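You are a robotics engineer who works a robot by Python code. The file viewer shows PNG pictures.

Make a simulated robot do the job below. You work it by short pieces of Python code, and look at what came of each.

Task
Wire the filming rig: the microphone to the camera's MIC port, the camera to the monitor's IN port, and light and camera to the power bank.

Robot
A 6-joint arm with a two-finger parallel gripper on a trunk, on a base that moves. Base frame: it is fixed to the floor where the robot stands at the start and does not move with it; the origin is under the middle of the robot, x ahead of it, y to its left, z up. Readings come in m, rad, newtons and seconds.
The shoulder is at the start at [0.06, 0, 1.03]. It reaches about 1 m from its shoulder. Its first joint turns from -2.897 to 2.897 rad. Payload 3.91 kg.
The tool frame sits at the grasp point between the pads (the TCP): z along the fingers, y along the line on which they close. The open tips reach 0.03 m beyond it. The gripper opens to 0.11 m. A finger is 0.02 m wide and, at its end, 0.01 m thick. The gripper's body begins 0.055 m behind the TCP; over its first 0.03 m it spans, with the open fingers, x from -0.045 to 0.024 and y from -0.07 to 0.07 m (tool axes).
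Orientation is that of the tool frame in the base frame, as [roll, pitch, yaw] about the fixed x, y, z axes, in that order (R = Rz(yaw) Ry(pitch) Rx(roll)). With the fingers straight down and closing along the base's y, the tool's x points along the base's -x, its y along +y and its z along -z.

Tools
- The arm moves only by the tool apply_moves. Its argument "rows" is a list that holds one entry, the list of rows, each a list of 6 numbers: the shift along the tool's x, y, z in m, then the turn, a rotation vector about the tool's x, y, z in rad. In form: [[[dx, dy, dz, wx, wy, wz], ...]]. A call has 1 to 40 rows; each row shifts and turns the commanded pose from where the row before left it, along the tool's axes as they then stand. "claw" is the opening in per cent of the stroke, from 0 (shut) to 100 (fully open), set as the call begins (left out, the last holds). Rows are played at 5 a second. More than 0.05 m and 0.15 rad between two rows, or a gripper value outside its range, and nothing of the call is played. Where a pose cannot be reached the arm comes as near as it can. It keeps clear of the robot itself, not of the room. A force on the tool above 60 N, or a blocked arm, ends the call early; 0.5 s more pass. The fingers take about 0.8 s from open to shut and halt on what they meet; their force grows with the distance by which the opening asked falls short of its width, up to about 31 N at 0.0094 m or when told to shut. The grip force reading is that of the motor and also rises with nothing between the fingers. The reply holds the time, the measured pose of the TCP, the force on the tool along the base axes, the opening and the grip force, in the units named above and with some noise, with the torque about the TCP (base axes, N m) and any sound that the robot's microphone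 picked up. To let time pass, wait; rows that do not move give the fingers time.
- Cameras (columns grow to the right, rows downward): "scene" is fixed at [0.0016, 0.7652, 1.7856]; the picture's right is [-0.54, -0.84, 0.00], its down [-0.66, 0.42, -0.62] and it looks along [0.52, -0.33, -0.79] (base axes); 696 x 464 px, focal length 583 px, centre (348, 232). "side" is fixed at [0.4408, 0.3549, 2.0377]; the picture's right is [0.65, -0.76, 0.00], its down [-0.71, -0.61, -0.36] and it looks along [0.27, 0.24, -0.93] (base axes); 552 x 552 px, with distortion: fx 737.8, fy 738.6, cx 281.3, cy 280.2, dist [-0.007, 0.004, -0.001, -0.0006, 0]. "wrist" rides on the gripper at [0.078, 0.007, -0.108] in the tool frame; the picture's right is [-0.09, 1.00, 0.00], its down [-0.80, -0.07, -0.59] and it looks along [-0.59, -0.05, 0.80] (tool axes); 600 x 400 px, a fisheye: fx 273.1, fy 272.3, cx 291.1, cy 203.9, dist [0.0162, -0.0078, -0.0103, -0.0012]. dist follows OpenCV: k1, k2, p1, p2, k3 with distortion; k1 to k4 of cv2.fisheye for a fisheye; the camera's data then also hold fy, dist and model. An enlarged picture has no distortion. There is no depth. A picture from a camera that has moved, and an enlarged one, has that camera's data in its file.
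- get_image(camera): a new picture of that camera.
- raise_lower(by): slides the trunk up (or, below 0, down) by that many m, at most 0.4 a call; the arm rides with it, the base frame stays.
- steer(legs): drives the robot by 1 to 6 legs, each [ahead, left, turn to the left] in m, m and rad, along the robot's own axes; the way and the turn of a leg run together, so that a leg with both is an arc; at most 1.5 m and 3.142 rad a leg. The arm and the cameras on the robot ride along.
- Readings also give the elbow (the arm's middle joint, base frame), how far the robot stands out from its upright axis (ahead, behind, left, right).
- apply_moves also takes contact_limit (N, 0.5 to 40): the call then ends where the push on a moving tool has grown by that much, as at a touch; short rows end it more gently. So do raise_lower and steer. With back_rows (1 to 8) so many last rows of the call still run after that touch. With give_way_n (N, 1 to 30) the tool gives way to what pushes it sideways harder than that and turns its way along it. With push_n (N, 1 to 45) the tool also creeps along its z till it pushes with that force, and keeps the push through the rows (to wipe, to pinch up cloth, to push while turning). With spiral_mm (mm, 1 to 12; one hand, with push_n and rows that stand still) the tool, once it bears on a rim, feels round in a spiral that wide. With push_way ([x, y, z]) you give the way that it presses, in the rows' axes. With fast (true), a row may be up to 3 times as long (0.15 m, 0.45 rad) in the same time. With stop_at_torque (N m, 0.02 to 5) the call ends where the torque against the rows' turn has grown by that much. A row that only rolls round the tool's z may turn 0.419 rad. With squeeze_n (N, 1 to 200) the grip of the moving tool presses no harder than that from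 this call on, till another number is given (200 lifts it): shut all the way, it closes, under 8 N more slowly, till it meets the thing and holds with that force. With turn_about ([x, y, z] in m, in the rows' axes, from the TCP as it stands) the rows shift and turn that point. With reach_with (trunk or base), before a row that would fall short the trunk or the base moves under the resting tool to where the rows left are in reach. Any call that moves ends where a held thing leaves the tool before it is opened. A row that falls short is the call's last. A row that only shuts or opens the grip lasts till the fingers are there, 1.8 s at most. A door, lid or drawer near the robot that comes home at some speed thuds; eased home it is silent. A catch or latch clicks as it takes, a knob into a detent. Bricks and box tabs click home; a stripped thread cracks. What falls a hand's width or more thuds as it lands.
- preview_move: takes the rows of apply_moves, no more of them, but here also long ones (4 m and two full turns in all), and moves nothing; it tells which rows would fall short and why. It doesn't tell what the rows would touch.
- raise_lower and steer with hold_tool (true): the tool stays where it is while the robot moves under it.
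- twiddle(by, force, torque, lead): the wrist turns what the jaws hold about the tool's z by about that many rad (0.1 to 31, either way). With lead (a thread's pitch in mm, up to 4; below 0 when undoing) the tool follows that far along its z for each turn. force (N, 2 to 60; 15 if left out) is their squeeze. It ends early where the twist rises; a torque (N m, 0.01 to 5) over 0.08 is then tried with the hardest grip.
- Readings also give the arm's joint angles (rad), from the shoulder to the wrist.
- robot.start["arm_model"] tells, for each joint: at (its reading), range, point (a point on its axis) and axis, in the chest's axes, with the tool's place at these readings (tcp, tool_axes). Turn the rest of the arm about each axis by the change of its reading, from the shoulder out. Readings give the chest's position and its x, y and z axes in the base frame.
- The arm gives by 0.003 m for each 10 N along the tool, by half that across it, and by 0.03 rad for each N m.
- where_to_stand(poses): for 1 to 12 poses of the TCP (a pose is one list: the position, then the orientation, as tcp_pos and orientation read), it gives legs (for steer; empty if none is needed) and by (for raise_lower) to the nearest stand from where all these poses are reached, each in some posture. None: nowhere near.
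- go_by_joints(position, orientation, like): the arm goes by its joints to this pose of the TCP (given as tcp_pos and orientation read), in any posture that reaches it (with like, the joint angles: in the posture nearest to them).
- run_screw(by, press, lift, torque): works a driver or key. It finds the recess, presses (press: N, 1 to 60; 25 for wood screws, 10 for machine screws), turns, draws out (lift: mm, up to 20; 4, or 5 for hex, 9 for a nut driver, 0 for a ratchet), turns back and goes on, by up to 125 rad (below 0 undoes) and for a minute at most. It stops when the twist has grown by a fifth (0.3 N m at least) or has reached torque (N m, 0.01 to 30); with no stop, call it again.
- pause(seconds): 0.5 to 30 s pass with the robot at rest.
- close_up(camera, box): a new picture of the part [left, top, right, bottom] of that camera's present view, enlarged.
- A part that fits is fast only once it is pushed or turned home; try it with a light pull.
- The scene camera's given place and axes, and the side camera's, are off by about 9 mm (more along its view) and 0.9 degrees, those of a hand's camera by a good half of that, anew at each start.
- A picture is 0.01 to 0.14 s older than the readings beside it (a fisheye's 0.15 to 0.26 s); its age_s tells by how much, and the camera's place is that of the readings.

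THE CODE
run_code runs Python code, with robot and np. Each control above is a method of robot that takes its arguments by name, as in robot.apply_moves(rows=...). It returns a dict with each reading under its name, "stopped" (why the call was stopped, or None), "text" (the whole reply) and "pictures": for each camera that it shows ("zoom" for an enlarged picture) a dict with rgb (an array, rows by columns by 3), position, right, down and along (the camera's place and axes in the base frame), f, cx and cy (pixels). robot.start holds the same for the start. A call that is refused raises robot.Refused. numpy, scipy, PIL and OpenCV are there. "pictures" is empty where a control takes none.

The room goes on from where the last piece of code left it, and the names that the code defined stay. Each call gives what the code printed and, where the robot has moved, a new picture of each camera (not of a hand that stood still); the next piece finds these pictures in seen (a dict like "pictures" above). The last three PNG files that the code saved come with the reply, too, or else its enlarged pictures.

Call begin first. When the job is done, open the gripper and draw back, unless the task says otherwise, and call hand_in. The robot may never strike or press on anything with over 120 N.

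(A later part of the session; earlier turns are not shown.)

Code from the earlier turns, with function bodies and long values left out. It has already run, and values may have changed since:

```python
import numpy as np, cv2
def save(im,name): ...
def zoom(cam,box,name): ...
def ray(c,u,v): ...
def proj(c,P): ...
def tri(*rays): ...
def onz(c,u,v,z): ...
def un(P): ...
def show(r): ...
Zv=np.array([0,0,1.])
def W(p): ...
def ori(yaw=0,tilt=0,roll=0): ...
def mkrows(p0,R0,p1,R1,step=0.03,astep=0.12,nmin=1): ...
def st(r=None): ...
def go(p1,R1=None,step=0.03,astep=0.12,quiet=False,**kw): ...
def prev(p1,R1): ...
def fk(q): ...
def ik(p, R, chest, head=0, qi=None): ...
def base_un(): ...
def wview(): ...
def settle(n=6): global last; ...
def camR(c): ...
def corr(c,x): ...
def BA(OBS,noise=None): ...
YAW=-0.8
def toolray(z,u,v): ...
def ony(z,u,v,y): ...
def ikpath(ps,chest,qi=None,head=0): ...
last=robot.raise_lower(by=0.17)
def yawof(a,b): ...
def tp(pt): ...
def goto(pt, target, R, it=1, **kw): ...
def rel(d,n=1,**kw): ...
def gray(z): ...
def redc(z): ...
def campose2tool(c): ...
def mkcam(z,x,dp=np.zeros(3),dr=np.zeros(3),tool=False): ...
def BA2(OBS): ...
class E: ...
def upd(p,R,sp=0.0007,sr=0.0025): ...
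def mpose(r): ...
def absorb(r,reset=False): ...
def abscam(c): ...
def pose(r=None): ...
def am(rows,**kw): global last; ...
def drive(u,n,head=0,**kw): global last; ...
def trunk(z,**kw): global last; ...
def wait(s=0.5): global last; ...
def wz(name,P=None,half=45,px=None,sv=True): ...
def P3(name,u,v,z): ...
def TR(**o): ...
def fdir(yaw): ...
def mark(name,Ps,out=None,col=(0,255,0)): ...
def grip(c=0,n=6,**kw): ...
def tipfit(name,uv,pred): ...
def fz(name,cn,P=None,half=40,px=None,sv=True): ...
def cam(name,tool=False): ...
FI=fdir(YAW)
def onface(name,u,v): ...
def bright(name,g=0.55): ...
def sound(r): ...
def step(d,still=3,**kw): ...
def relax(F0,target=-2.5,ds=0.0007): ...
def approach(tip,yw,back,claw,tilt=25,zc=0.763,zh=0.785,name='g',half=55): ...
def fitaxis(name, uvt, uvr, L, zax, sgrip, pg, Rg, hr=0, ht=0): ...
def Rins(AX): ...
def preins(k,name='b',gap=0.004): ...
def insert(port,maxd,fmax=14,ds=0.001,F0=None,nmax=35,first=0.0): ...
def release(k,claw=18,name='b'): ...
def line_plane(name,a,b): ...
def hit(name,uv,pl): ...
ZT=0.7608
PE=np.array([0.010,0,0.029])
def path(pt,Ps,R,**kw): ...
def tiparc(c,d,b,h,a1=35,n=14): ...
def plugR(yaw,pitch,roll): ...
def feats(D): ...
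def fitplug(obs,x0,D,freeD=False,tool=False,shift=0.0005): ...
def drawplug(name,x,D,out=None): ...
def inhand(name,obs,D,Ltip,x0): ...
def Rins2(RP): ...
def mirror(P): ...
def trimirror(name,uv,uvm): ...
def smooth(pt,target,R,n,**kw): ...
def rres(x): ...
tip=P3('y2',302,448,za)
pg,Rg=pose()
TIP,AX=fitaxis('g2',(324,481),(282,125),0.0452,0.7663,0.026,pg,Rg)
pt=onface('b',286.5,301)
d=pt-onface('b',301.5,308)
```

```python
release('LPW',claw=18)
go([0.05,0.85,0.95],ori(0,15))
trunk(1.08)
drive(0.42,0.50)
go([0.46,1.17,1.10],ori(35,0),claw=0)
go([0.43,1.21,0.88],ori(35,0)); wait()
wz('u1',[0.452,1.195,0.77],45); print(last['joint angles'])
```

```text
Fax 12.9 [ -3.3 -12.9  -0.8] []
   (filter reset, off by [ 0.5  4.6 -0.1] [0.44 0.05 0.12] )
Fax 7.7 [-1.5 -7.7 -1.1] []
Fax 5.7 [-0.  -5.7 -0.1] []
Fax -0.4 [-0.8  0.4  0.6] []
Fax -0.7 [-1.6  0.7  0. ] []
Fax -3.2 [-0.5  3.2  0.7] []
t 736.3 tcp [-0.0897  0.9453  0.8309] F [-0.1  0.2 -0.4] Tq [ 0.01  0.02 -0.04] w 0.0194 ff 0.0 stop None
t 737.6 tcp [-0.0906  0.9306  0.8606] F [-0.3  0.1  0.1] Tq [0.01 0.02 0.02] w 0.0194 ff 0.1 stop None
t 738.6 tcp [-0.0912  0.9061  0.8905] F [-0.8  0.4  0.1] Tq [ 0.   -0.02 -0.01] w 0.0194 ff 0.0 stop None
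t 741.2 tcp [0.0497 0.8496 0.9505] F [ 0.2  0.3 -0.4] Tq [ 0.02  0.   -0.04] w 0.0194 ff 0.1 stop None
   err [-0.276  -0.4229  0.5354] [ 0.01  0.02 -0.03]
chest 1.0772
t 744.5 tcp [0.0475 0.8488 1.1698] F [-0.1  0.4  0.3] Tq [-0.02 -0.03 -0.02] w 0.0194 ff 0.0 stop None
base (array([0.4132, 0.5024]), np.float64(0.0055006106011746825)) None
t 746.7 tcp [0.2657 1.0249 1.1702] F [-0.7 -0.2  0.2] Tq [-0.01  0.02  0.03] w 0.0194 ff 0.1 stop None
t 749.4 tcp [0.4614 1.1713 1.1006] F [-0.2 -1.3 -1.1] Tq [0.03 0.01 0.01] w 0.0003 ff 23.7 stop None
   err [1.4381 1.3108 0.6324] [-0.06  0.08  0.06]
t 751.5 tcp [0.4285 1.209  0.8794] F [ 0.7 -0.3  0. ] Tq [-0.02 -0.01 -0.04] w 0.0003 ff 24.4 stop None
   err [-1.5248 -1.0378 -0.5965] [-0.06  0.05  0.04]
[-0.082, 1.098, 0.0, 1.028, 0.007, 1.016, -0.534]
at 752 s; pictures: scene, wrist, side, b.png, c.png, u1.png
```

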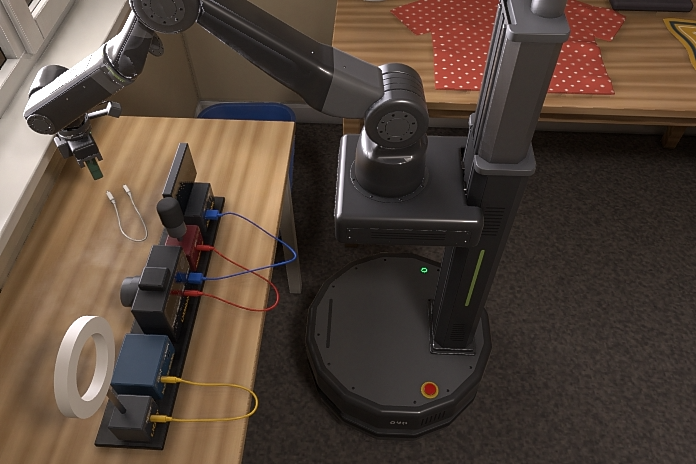

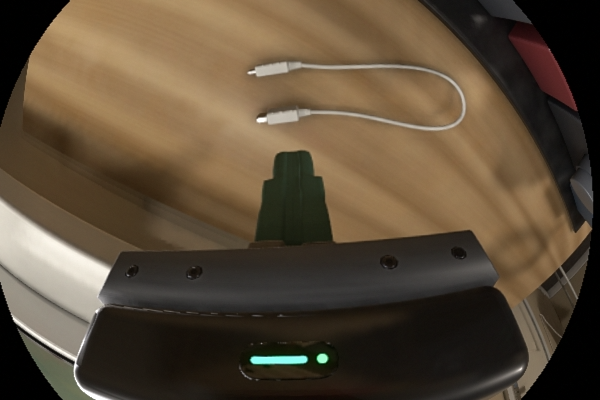

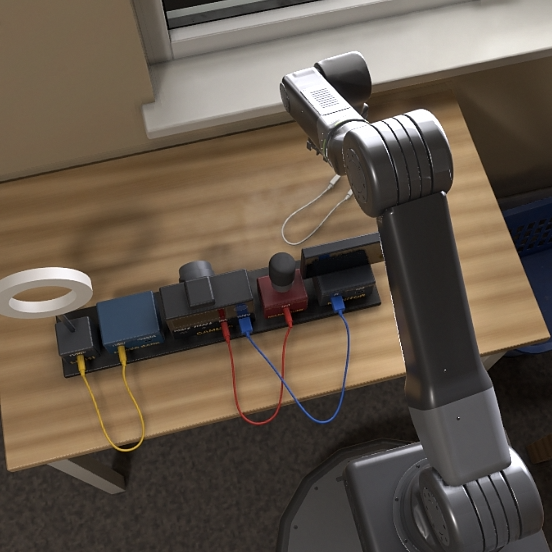

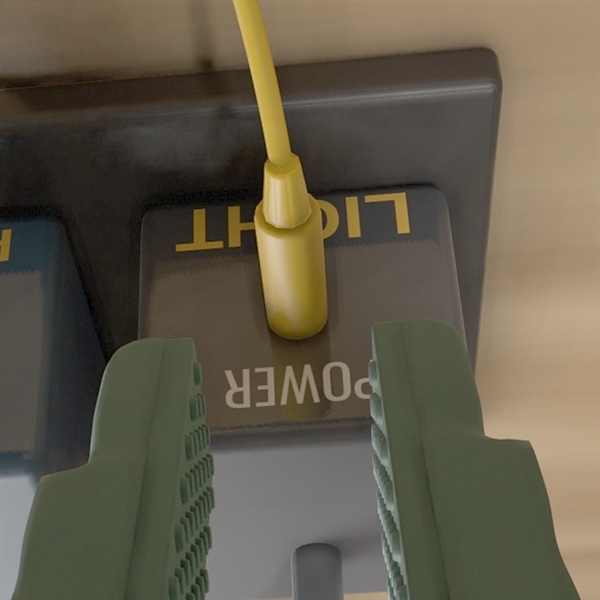

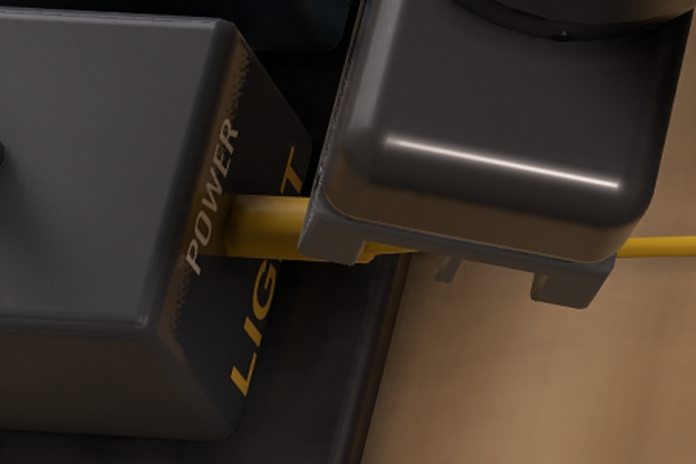

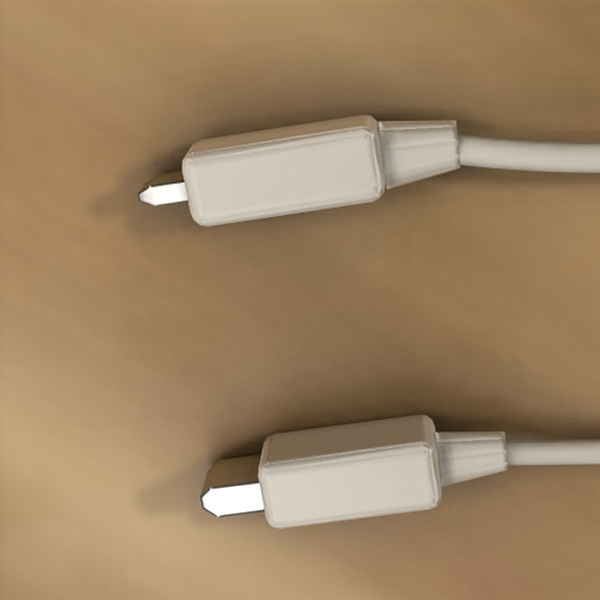

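```python
QC=[P3('u1',*p,0.7752) for p in [(183,157),(376,128),(384,199),(196,227)]]
QA=[P3('u1',*p,0.7792) for p in [(260,467),(433,441),(441,505),(270,530)]]
for Q in (QC,QA): print(np.mean(Q,0),yawof((Q[0]+Q[3])/2,(Q[1]+Q[2])/2),np.linalg.norm(Q[0]-Q[1]),np.linalg.norm(Q[1]-Q[2]))
print(TR(u1=(140,196),w3=(287,239),w4=(328,541)),TR(u1=(202,502),w3=(133,323),w4=(503,421)))
print(TR(u1=(285,178),w4=(270,449),w1=(203,254)),TR(u1=(351,486),w4=(445,295),w1=(328,415)))
cC=np.mean(QC,0); ywC=yawof((QC[0]+QC[3])/2,(QC[1]+QC[2])/2)
cA=np.mean(QA,0); ywA=yawof((QA[0]+QA[3])/2,(QA[1]+QA[2])/2)
d=-fdir(ywC+90); R=ori(ywC+90,0); b=0.009;h=0.0105
s=np.array([cC[0],cC[1],ZT+h])-d*(b/2+0.005)
goto(PE,s+Zv*0.03,R)
goto(PE,s+Zv*0.012,R,step=0.006)
goto(PE,s,R,step=0.004)
path(PE,[s+d*0.003]+tiparc(cC,d,b,h,a1=35),R); wait()
z1=fz('b','scene',cC,22,sv=False)['rgb']
path(PE,[tp(PE)+Zv*0.002*i for i in range(1,9)],R); wait(1)
z2=fz('b','scene',cC,22,sv=False)['rgb']
save(np.hstack([z1[:,120:570],z2[:,120:570]]),'b.png')
wz('a',cC+d*0.012,50); fz('c','scene',cC+[-0.06,-0.02,-0.01],45);
```

```text
[0.464  1.1793 0.7752] -52.31090642927217 0.024944243621469003 0.008134387956920307
[0.4377 1.2086 0.7792] -51.455260591171985 0.024662342926614032 0.009135469003303198
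(array([0.4793, 1.1909, 0.7726]), [0.0003, 0.0001, 0.0002]) (array([0.455 , 1.222 , 0.7765]), [0.0003, 0.0004, 0.0006])
(array([0.4641, 1.179 , 0.7736]), [0.0006, 0.0001, 0.0006]) (array([0.4374, 1.2087, 0.7755]), [0.001, 0.0003, 0.001])
   (filter reset, off by [ 1.8 -0.2 -3.6] [ 0.15 -0.   -0.1 ] )
t 752.9 tcp [0.4538 1.1946 0.8267] F [ 0.7  0.1 -0.4] Tq [ 0.02  0.   -0.01] w 0.0003 ff 24.3 stop None
   pt err mm [ 1.76 -0.13 -3.62] rot [ 0.15 -0.   -0.1 ]
t 753.9 tcp [0.4513 1.1952 0.8136] F [ 0.2  0.3 -0.1] Tq [-0.   -0.01  0.02] w 0.0003 ff 24.4 stop None
   pt err mm [-0.69  0.49  1.31] rot [ 0.07 -0.   -0.05]
t 755.1 tcp [0.452  1.1946 0.8005] F [-0.8 -0.8  0. ] Tq [-0.01 -0.03  0.02] w 0.0003 ff 24.2 stop None
   pt err mm [-0.06 -0.12  0.18] rot [ 0.02 -0.02 -0.03]
t 758.6 tcp [0.4651 1.1774 0.8018] F [-0.2 -0.1  1. ] Tq [-0.07  0.03 -0.03] w 0.0003 ff 24.6 stop None
t 761.1 tcp [0.4651 1.1775 0.8184] F [0.4 0.8 0.5] Tq [-0.01 -0.01  0.  ] w 0.0003 ff 24.7 stop None
at 762 s; pictures: scene, wrist, side, b.png, a.png, c.png
```

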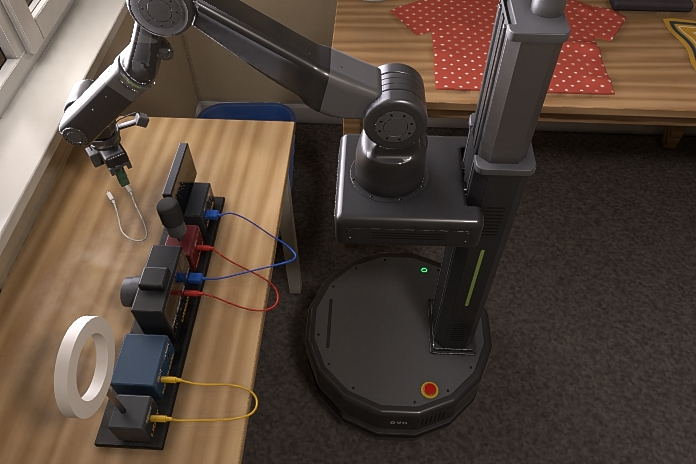

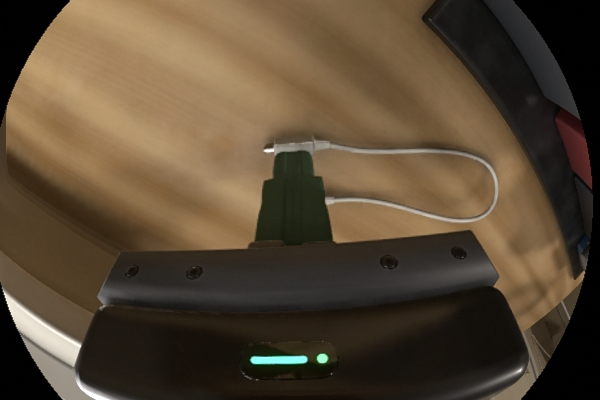

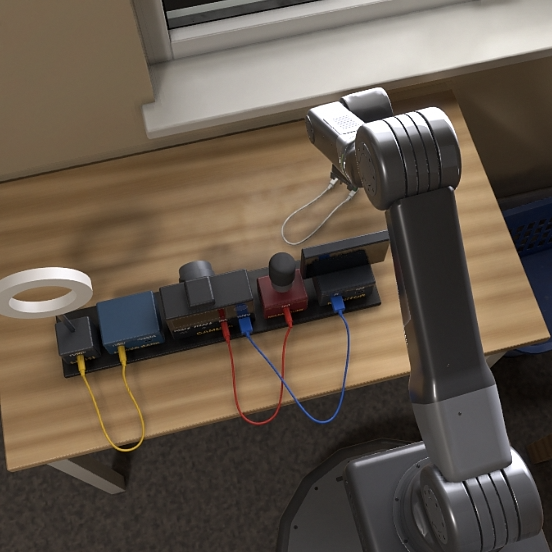

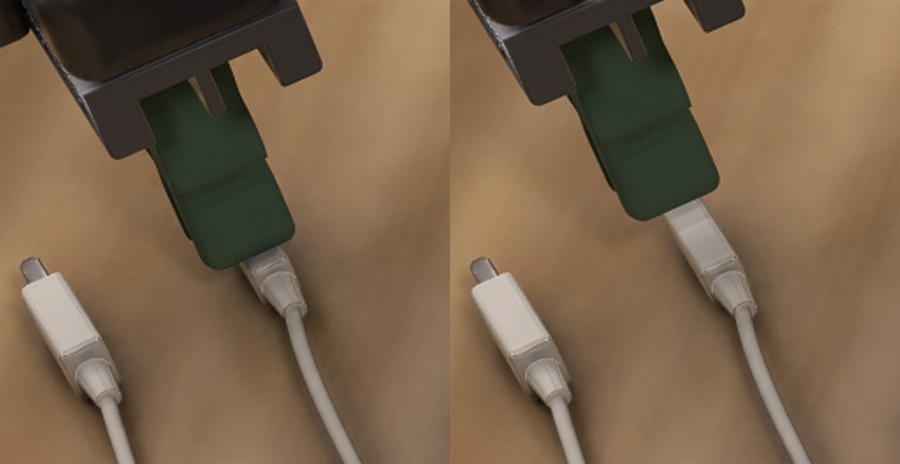

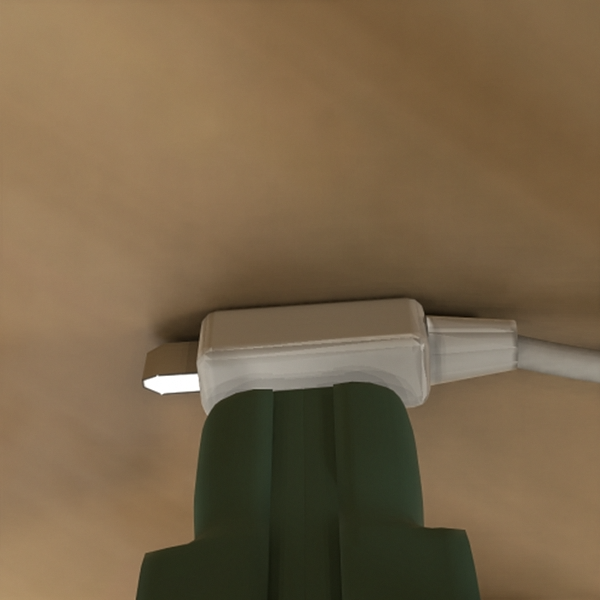

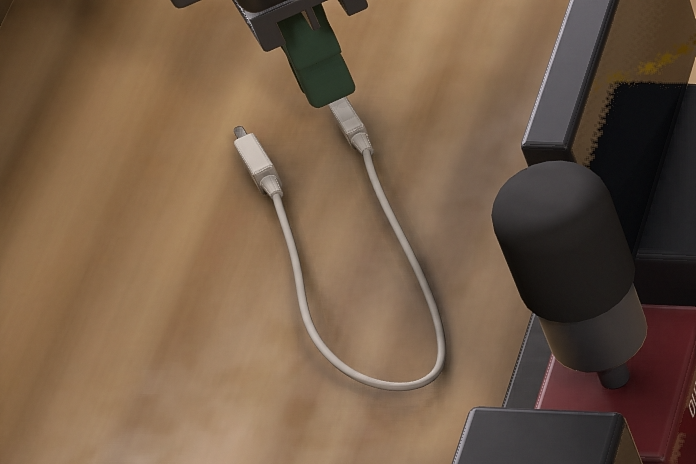

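```python
goto(PE,s+Zv*0.025,R); wait()
wz('u2',cC,45)
QC=[P3('u1',*p,0.7737) for p in [(183,157),(376,128),(384,199),(196,227)]]; cC=np.mean(QC,0); mark('u2',QC+[cC]); print(cC)
```

```text
t 762.7 tcp [0.4519 1.1945 0.8255] F [-0.  -0.5 -0.2] Tq [-0.02 -0.01  0.01] w 0.0003 ff 24.6 stop None
   pt err mm [-0.09 -0.23  0.24] rot [ 0.01 -0.02 -0.02]
[0.4639 1.1796 0.7737]
at 763 s; pictures: scene, wrist, side, u2.png
```

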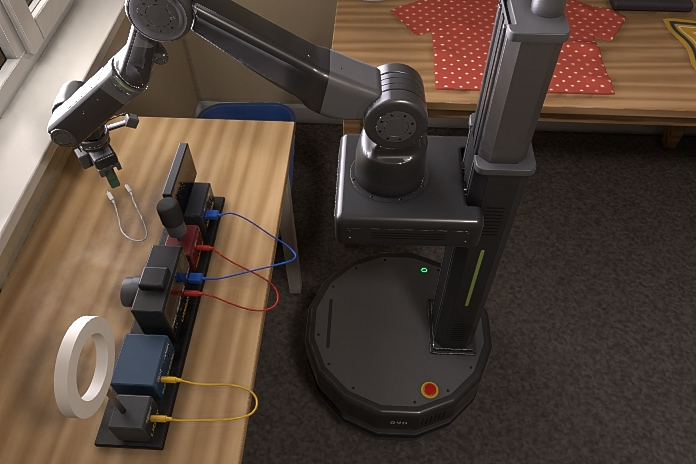

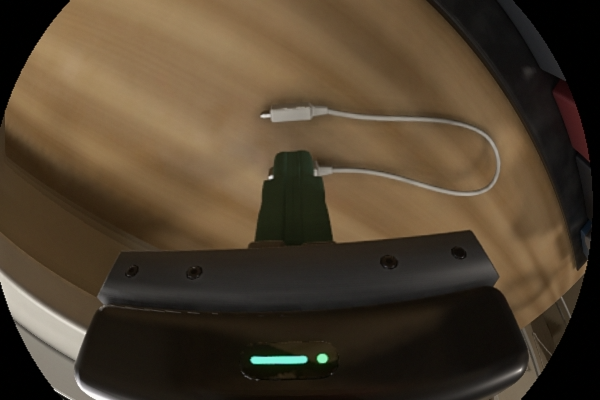

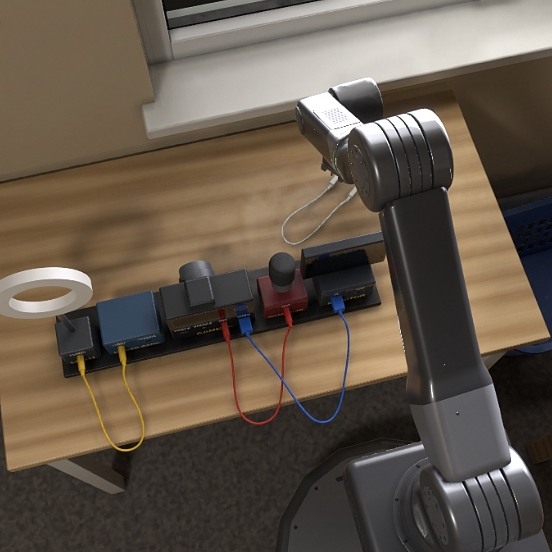

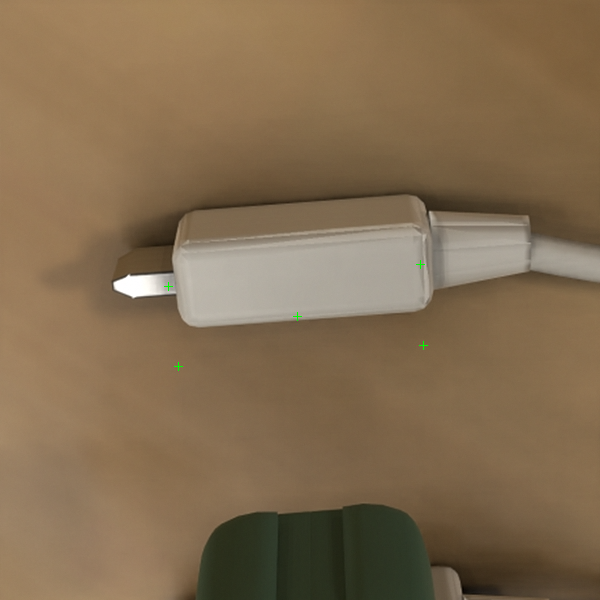

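```python
QC=[P3('u2',*p,0.7737) for p in [(174,245),(428,225),(430,306),(184,328)]]; cC=np.mean(QC,0); ywC=yawof((QC[0]+QC[3])/2,(QC[1]+QC[2])/2); print(cC,ywC)
d=-fdir(ywC+90); R=ori(ywC+90,0); b=0.008;h=0.008
s=np.array([cC[0],cC[1],ZT+h])-d*(b/2+0.005)
goto(PE,s+Zv*0.012,R,step=0.006)
goto(PE,s,R,step=0.003)
arc=[p+d*0.0007 for p in tiparc(cC,d,b,h,a1=38,n=16)]
path(PE,[s+d*0.003]+arc[:8],R); wait(); z0=wz('a',cC+d*0.008,40,sv=False)['rgb']; z1=fz('b','scene',cC,18,sv=False)['rgb']
path(PE,arc[8:],R); wait(); z3=wz('a',cC+d*0.008,40,sv=False)['rgb']; z2=fz('b','scene',cC,18,sv=False)['rgb']
save(np.hstack([z1[:,120:570],z2[:,120:570]]),'b.png'); save(np.hstack([z0,z3]),'a.png')
```

```text
[0.4655 1.1759 0.7737] -52.44644586872653
t 764.0 tcp [0.454  1.1909 0.81  ] F [-0.4  0.1  1. ] Tq [-0.02 -0.04  0.01] w 0.0003 ff 24.2 stop None
   pt err mm [ 0.05 -0.05  0.16] rot [ 0.01 -0.02  0.01]
t 765.3 tcp [0.4538 1.1908 0.798 ] F [ 0.2 -0.7 -0.6] Tq [-0.03  0.03 -0.02] w 0.0003 ff 24.1 stop None
   pt err mm [-0.08 -0.12  0.24] rot [ 0.01 -0.02  0.  ]
t 767.6 tcp [0.4615 1.1813 0.8013] F [-0.7 -0.1 -0.4] Tq [-0.01  0.    0.  ] w 0.0003 ff 24.3 stop None
t 770.0 tcp [0.4665 1.1743 0.7987] F [-0.  -0.9  0. ] Tq [-0.01 -0.01  0.01] w 0.0003 ff 24.1 stop None
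at 771 s; pictures: scene, wrist, side, b.png, a.png
```

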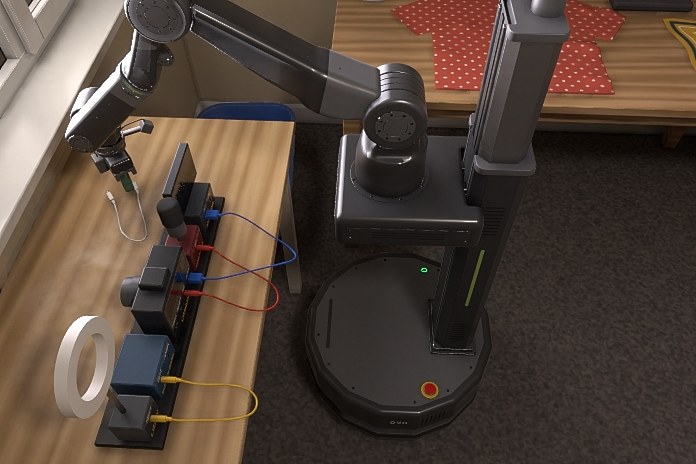

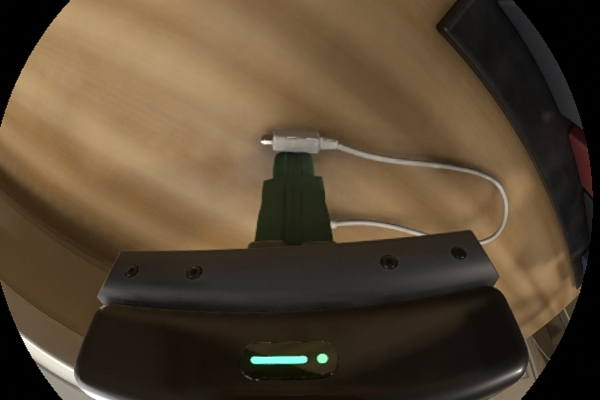

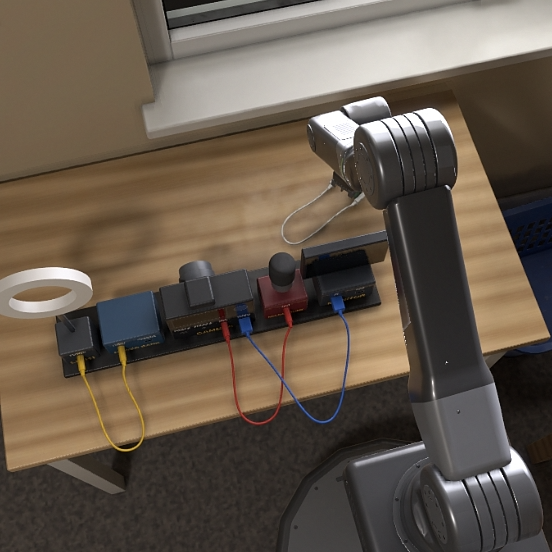

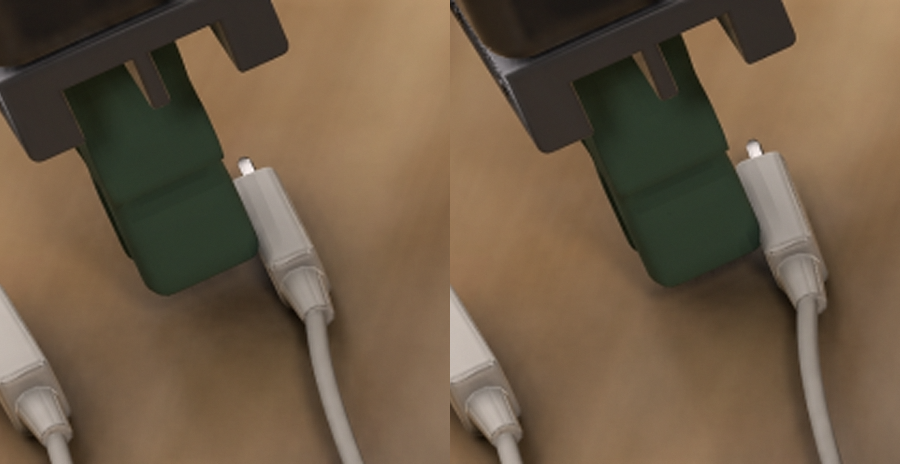

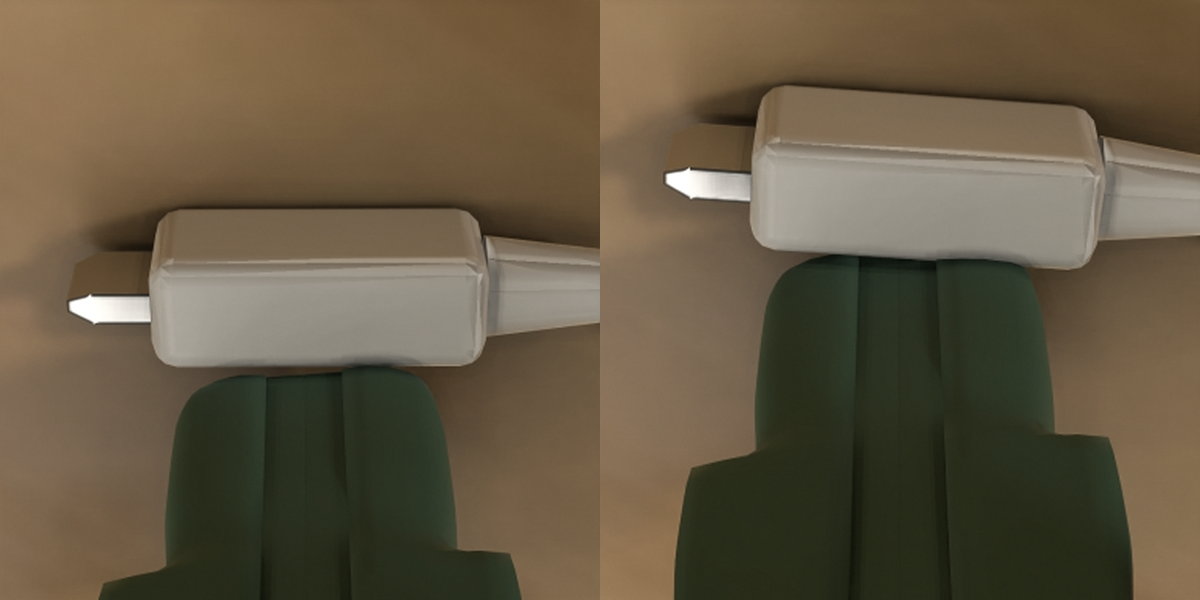

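```python
rel(-d*0.006,3); rel([0,0,0.04],4)
cC2=cC+d*0.012
go(cC2+fdir(-55)*0.02+[0,0,0.08],ori(-55,0),claw=19); wait()
wz('u3',cC2,45)
```

```text
t 771.4 tcp [0.4629 1.179  0.7986] F [-0.6  0.5 -0.2] Tq [-0.04 -0.    0.02] w 0.0003 ff 24.0 stop None
t 772.7 tcp [0.4627 1.1788 0.8387] F [-0.4  0.7 -0.3] Tq [ 0.01  0.02 -0.01] w 0.0003 ff 24.2 stop None
t 776.1 tcp [0.4892 1.1778 0.8537] F [-0.5  1.  -0.7] Tq [0.01 0.02 0.01] w 0.0209 ff 0.0 stop None
   err [-0.0322 -0.0415 -0.0319] [-0.    0.02  0.01]
at 777 s; pictures: scene, wrist, side, u3.png
```

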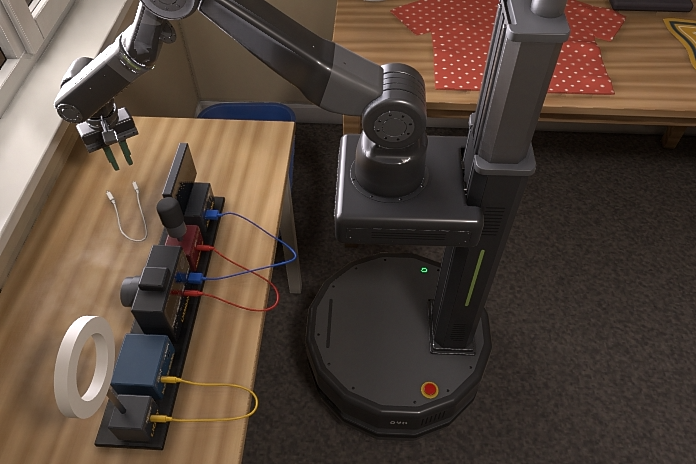

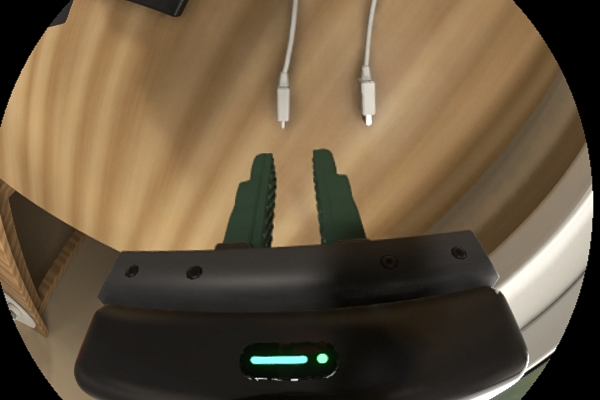

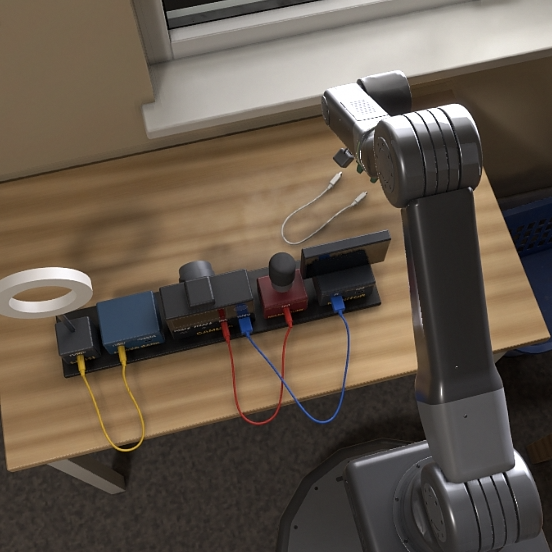

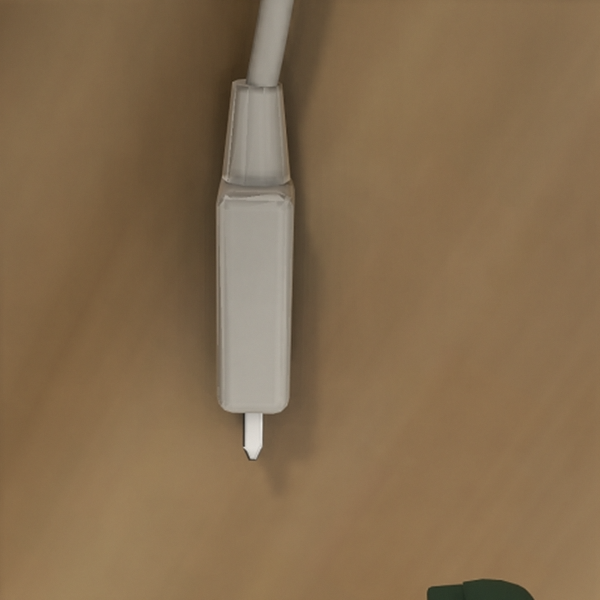

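```python
fr=P3('u3',253,412,0.7737); re=P3('u3',256,198,0.7737); yw=yawof(fr,re); print(fr,re,yw)
approach(fr,yw,0.021,19,tilt=15,zc=0.7645,zh=0.785)
grip(0,squeeze_n=200); wait(); pg,Rg=pose()
CF=Rg.T@(W([fr[0],fr[1],0.7673])-pg)
rel([0,0,0.05],8); wait(); fz('a','scene',fr+[-0.07,-0.02,0.02],50);
```

```text
[0.4854 1.1669 0.7737] [0.4638 1.1553 0.7737] -61.72987910833082
t 777.7 tcp [0.4685 1.1579 0.8134] F [-1.1 -0.3 -0.5] Tq [0.   0.03 0.  ] w 0.0209 ff 0.2 stop None
   pt err mm [ 0.14  0.16 -0.02] rot [ 0.01 -0.    0.  ]
t 778.8 tcp [0.4684 1.1579 0.7979] F [ 0.6 -1.3 -0.1] Tq [-0.01  0.02 -0.03] w 0.0209 ff 0.1 stop None
   pt err mm [ 0.03  0.2  -0.02] rot [-0.01  0.01  0.01]
t 779.8 tcp [0.4686 1.1578 0.7931] F [ 0.2  0.5 -0.3] Tq [ 0.01 -0.01  0.  ] w 0.0209 ff 0.0 stop None
   pt err mm [0.18 0.03 0.17] rot [-0.01  0.01  0.01]
t 782.0 tcp [0.4688 1.1577 0.7933] F [ 0.8 -0.1  0.4] Tq [ 0.02  0.04 -0.04] w 0.0077 ff 31.9 stop None
t 784.5 tcp [0.4687 1.1575 0.8434] F [ 0.3 -0.4  0. ] Tq [ 0.05  0.01 -0.02] w 0.0077 ff 30.9 stop None
at 785 s; pictures: scene, wrist, side, g.png, a.png
```

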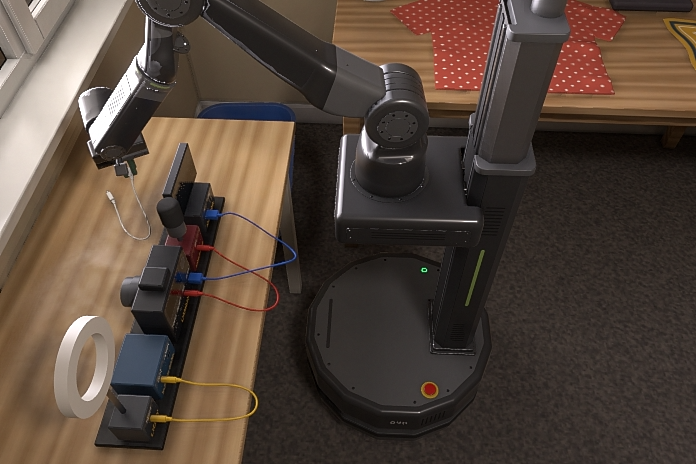

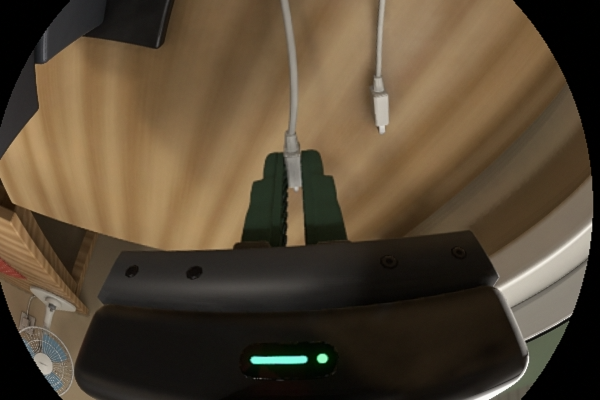

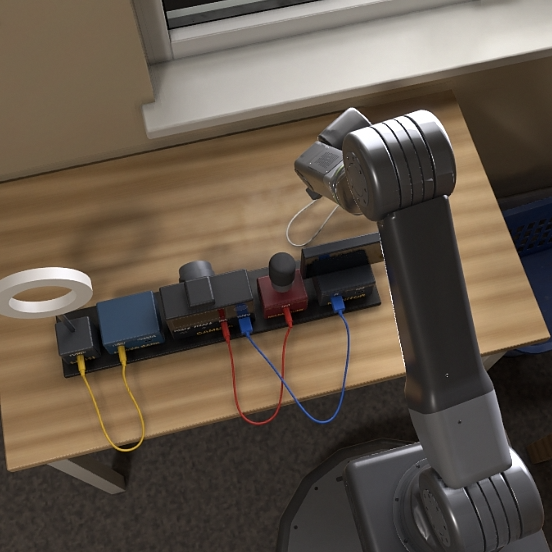

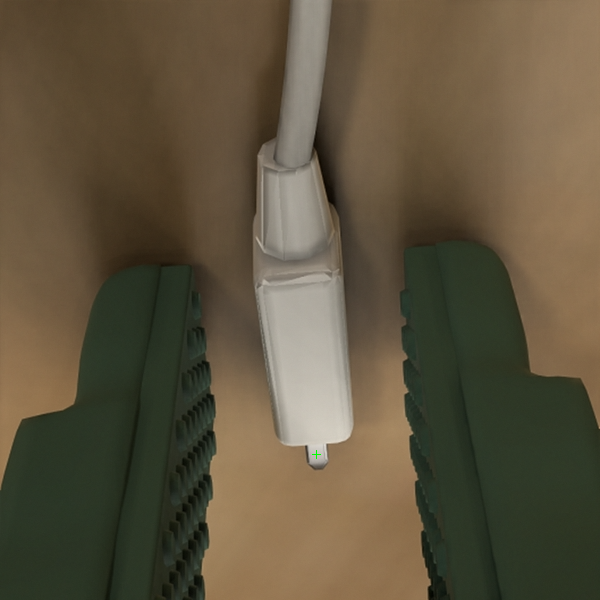

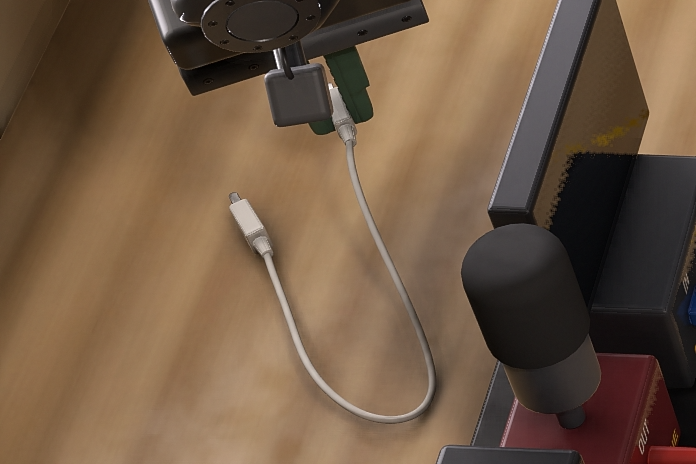

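```python
RC=ori(YAW,15)
goto(CF,[0.48,1.19,0.95],ori(yw,15),step=0.008)
smooth(CF,[0.52,1.20,1.14],ori(-40,15),30)
smooth(CF,[0.60,1.10,1.18],RC,30); wait(1); print(last['joint angles'])
```

```text
t 788.9 tcp [0.4632 1.1809 0.9758] F [-0.2  0.5  0.4] Tq [ 0.   -0.02 -0.02] w 0.0077 ff 30.8 stop None
   pt err mm [-0.19  0.1  -0.27] rot [-0.    0.01  0.01]
t 795.0 tcp [0.5085 1.1859 1.1655] F [ 0.3 -0.   0. ] Tq [-0.02  0.01 -0.01] w 0.0077 ff 30.8 stop None
   pt err mm [ 0.54  0.58 -0.49]
t 801.6 tcp [0.5995 1.0818 1.2066] F [-0.8  0.1 -1.2] Tq [0.   0.   0.03] w 0.0077 ff 31.2 stop None
   pt err mm [-0.4   0.75  0.51]
[0.243, 0.447, 0.0, 1.201, 0.063, 1.244, -0.239]
at 803 s; pictures: scene, wrist, side
```

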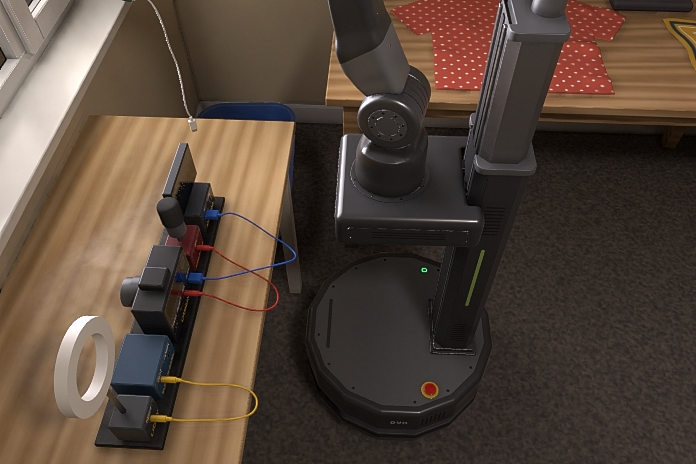

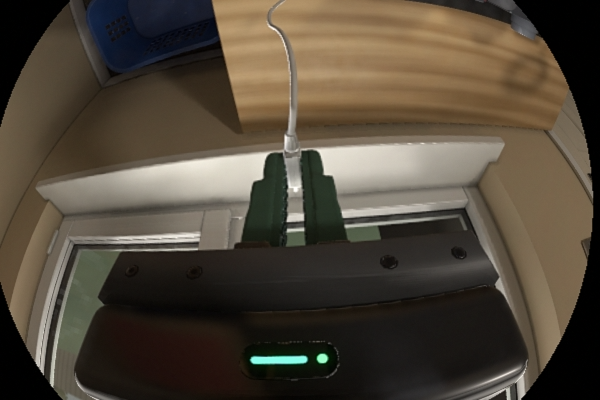

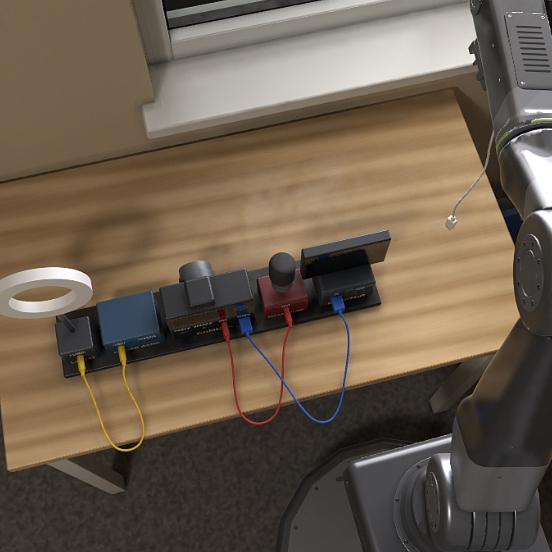

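```python
P,e=TR(scene=(195,132),side=(447,228)); print(P,e,P-tp(CF))
smooth(CF,[0.60,0.945,1.18],RC,25)
drive(0.25,0.32,hold_tool=True)
trunk(0.95,hold_tool=True)
smooth(CF,[0.04,0.945,1.18],RC,40); wait(2)
fz('a','scene',[0.03,0.89,0.88],35); fz('b','side',[0.03,0.89,0.88],30);
```

```text
[0.5887 1.0269 0.8438] [0.0008, 0.0008] [-0.0109 -0.0739 -0.3367]
t 808.7 tcp [0.6009 0.9258 1.2061] F [-0.3  0.5 -0.3] Tq [-0.01  0.02  0.02] w 0.0077 ff 30.9 stop None
   pt err mm [ 0.94 -0.2   0.06]
base (array([0.251 , 0.3129]), np.float64(-0.0004993893988253228)) None
t 814.7 tcp [0.6006 0.9199 1.2063] F [-0.2 -0.1  0.5] Tq [-0.   -0.03  0.01] w 0.0077 ff 30.8 stop None
chest 0.9508
t 817.5 tcp [0.6021 0.9191 1.2079] F [-0.3  0.1 -1.2] Tq [0.03 0.01 0.01] w 0.0077 ff 31.1 stop None
   (filter reset, off by [-3.6  2.3 -3.4] [ 0.18  0.03 -0.1 ] )
t 826.8 tcp [0.0363 0.9283 1.2026] F [ 0.2  2.2 -0.5] Tq [0.01 0.01 0.01] w 0.0077 ff 30.8 stop None
   pt err mm [-3.57  2.35 -3.37]
at 830 s; pictures: scene, wrist, side, a.png, b.png
```

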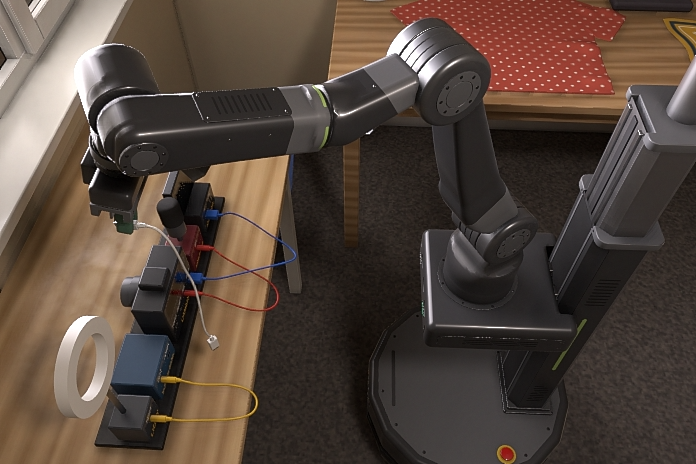

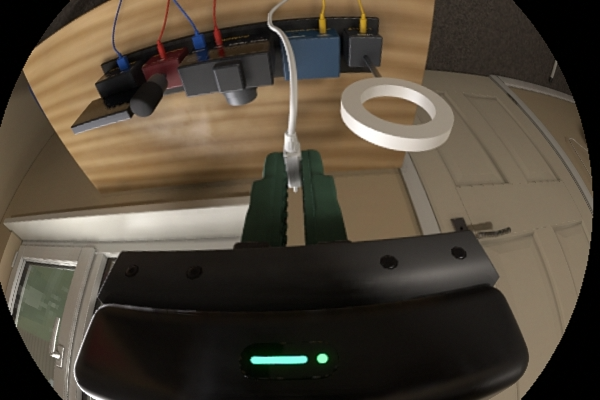

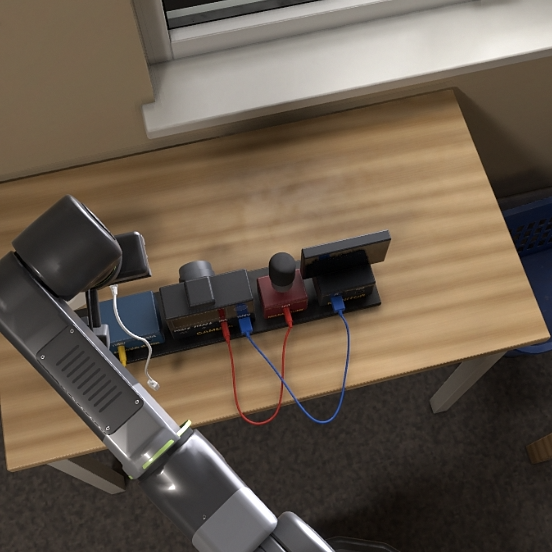

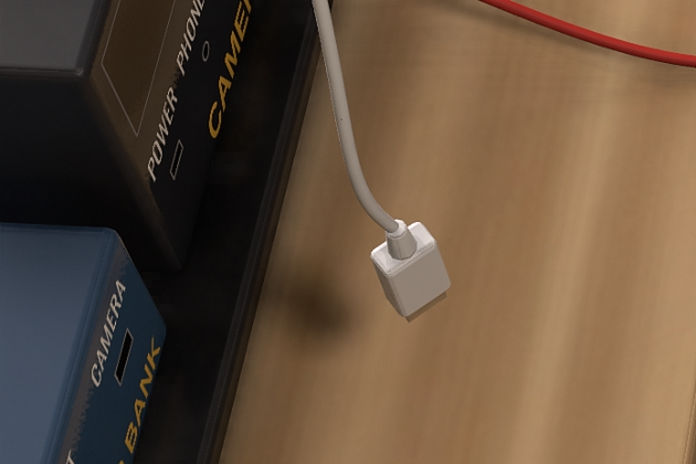

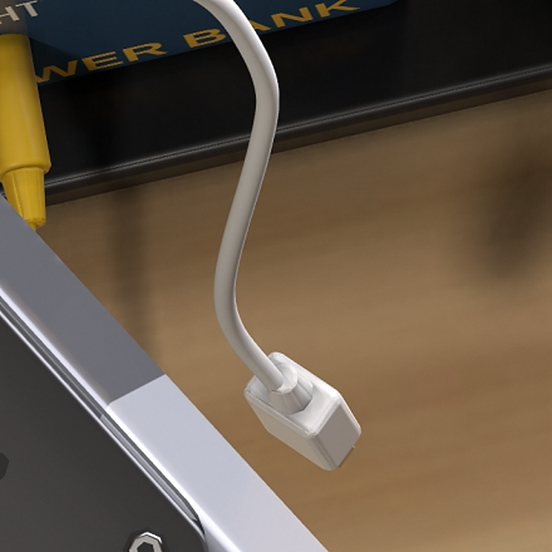

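```python
print(TR(a=(428,308),b=(345,458)),tp(CF))
smooth(CF,[0.046,0.985,1.115],RC,20); wait(2)
ims=[]
for p,s_ in (([0.046,0.985,1.094],0.003),([0.03,0.94,1.078],0.003),([0.025,0.925,1.04],0.003)):
    goto(CF,p,RC,step=s_); wait(1)
    ims.append(fz('a','scene',[0.03,0.89,0.78],40,sv=False)['rgb'][:,130:570])
save(np.hstack(ims),'a.png')
```

```text
(array([0.0311, 0.8728, 0.8346]), [0.0053, 0.0053]) [0.0364 0.9474 1.1766]
t 838.3 tcp [0.0468 0.9658 1.1421] F [ 0.3 -0.   0.7] Tq [ 0.05 -0.03  0.03] w 0.0077 ff 30.9 stop None
   pt err mm [ 0.87 -0.23  1.04]
t 842.9 tcp [0.046  0.9649 1.1199] F [ 0.  -0.2 -0.3] Tq [ 0.04  0.   -0.02] w 0.0077 ff 30.7 stop None
   pt err mm [ 0.14 -1.09 -0.16] rot [-0.02 -0.01 -0.02]
t 847.9 tcp [0.0305 0.9204 1.1043] F [ 0.1 -0.3 -0.2] Tq [ 0.01 -0.01  0.01] w 0.0077 ff 31.2 stop None
   pt err mm [ 0.56 -0.66  0.26] rot [ 0.   -0.01 -0.02]
t 852.2 tcp [0.0251 0.9059 1.066 ] F [ 1.   0.2 -0.2] Tq [0.04 0.   0.  ] w 0.0077 ff 30.8 stop None
   pt err mm [ 0.23 -0.14 -0.06] rot [ 0.   -0.01 -0.01]
at 853 s; pictures: scene, wrist, side, a.png
```

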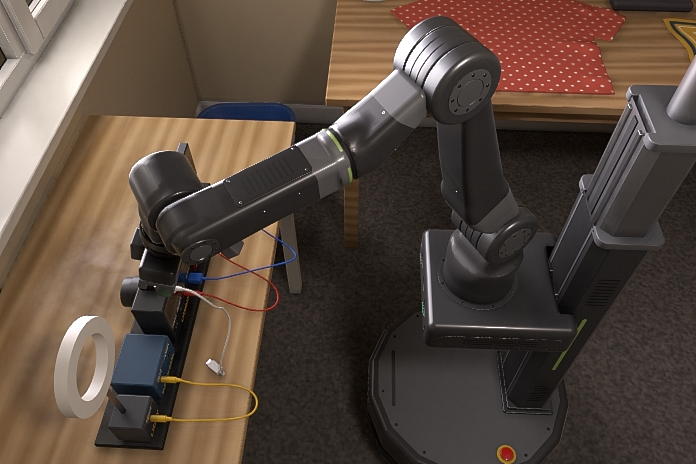

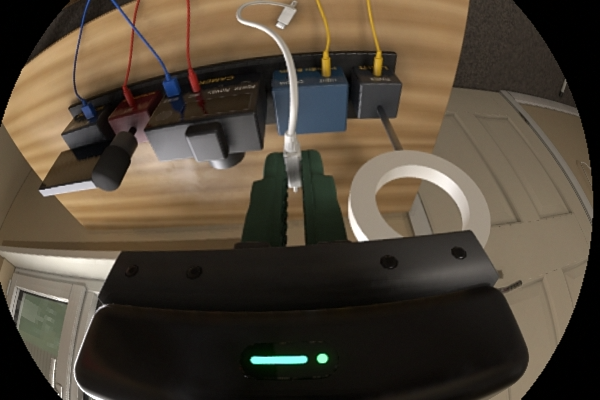

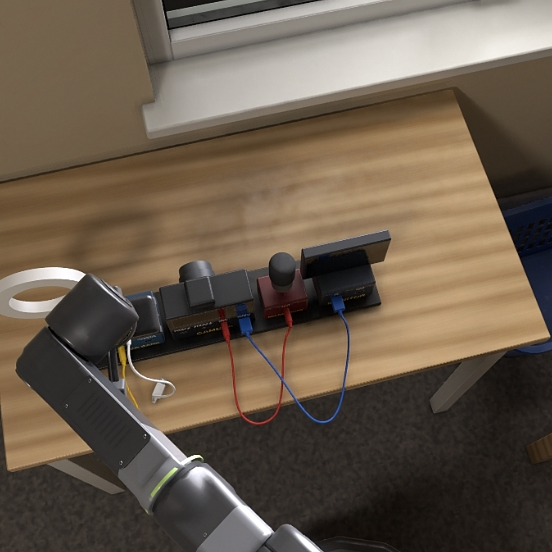

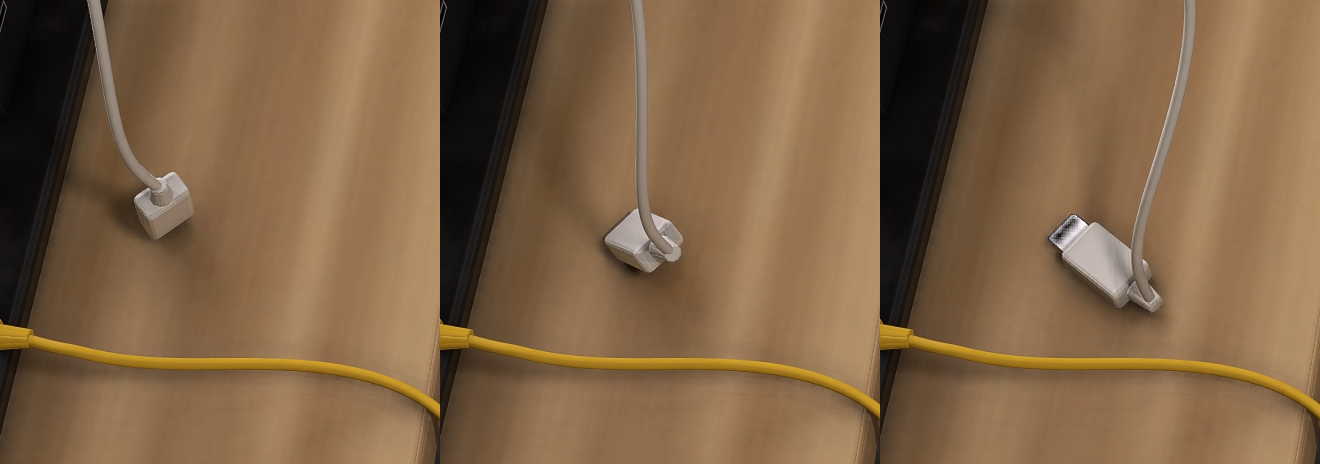

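```python
trunk(0.82,hold_tool=True)
ims=[]
for p in ([0.05,0.925,0.96],[0.065,0.92,0.87],[0.068,0.917,0.785]):
    goto(CF,p,RC,step=0.005); wait(0.5)
    ims.append(fz('a','scene',[0.05,0.85,0.79],60,sv=False)['rgb'][:,130:570])
save(np.hstack(ims),'a.png')
```

```text
chest 0.8201
t 855.7 tcp [0.026  0.906  1.0673] F [ 0.  -0.2  0.3] Tq [-0.   -0.01  0.02] w 0.0077 ff 31.2 stop None
t 859.4 tcp [0.0499 0.9056 0.9857] F [-0.5 -0.3 -0.4] Tq [ 0.04 -0.02 -0.02] w 0.0077 ff 31.2 stop None
   pt err mm [-0.03 -0.43 -0.3 ] rot [-0.02 -0.02 -0.03]
t 864.0 tcp [0.0652 0.9009 0.8958] F [-0.8 -0.1  0.1] Tq [-0.01 -0.03  0.03] w 0.0077 ff 30.9 stop None
   pt err mm [ 0.28 -0.08 -0.22] rot [-0.02 -0.01 -0.02]
t 868.4 tcp [0.0681 0.8977 0.8112] F [ 0.3 -0.8 -1.4] Tq [ 0.    0.03 -0.01] w 0.0077 ff 31.1 stop None
   pt err mm [ 0.24 -0.32  0.16] rot [-0.01 -0.01 -0.02]
at 869 s; pictures: scene, wrist, side, a.png
```

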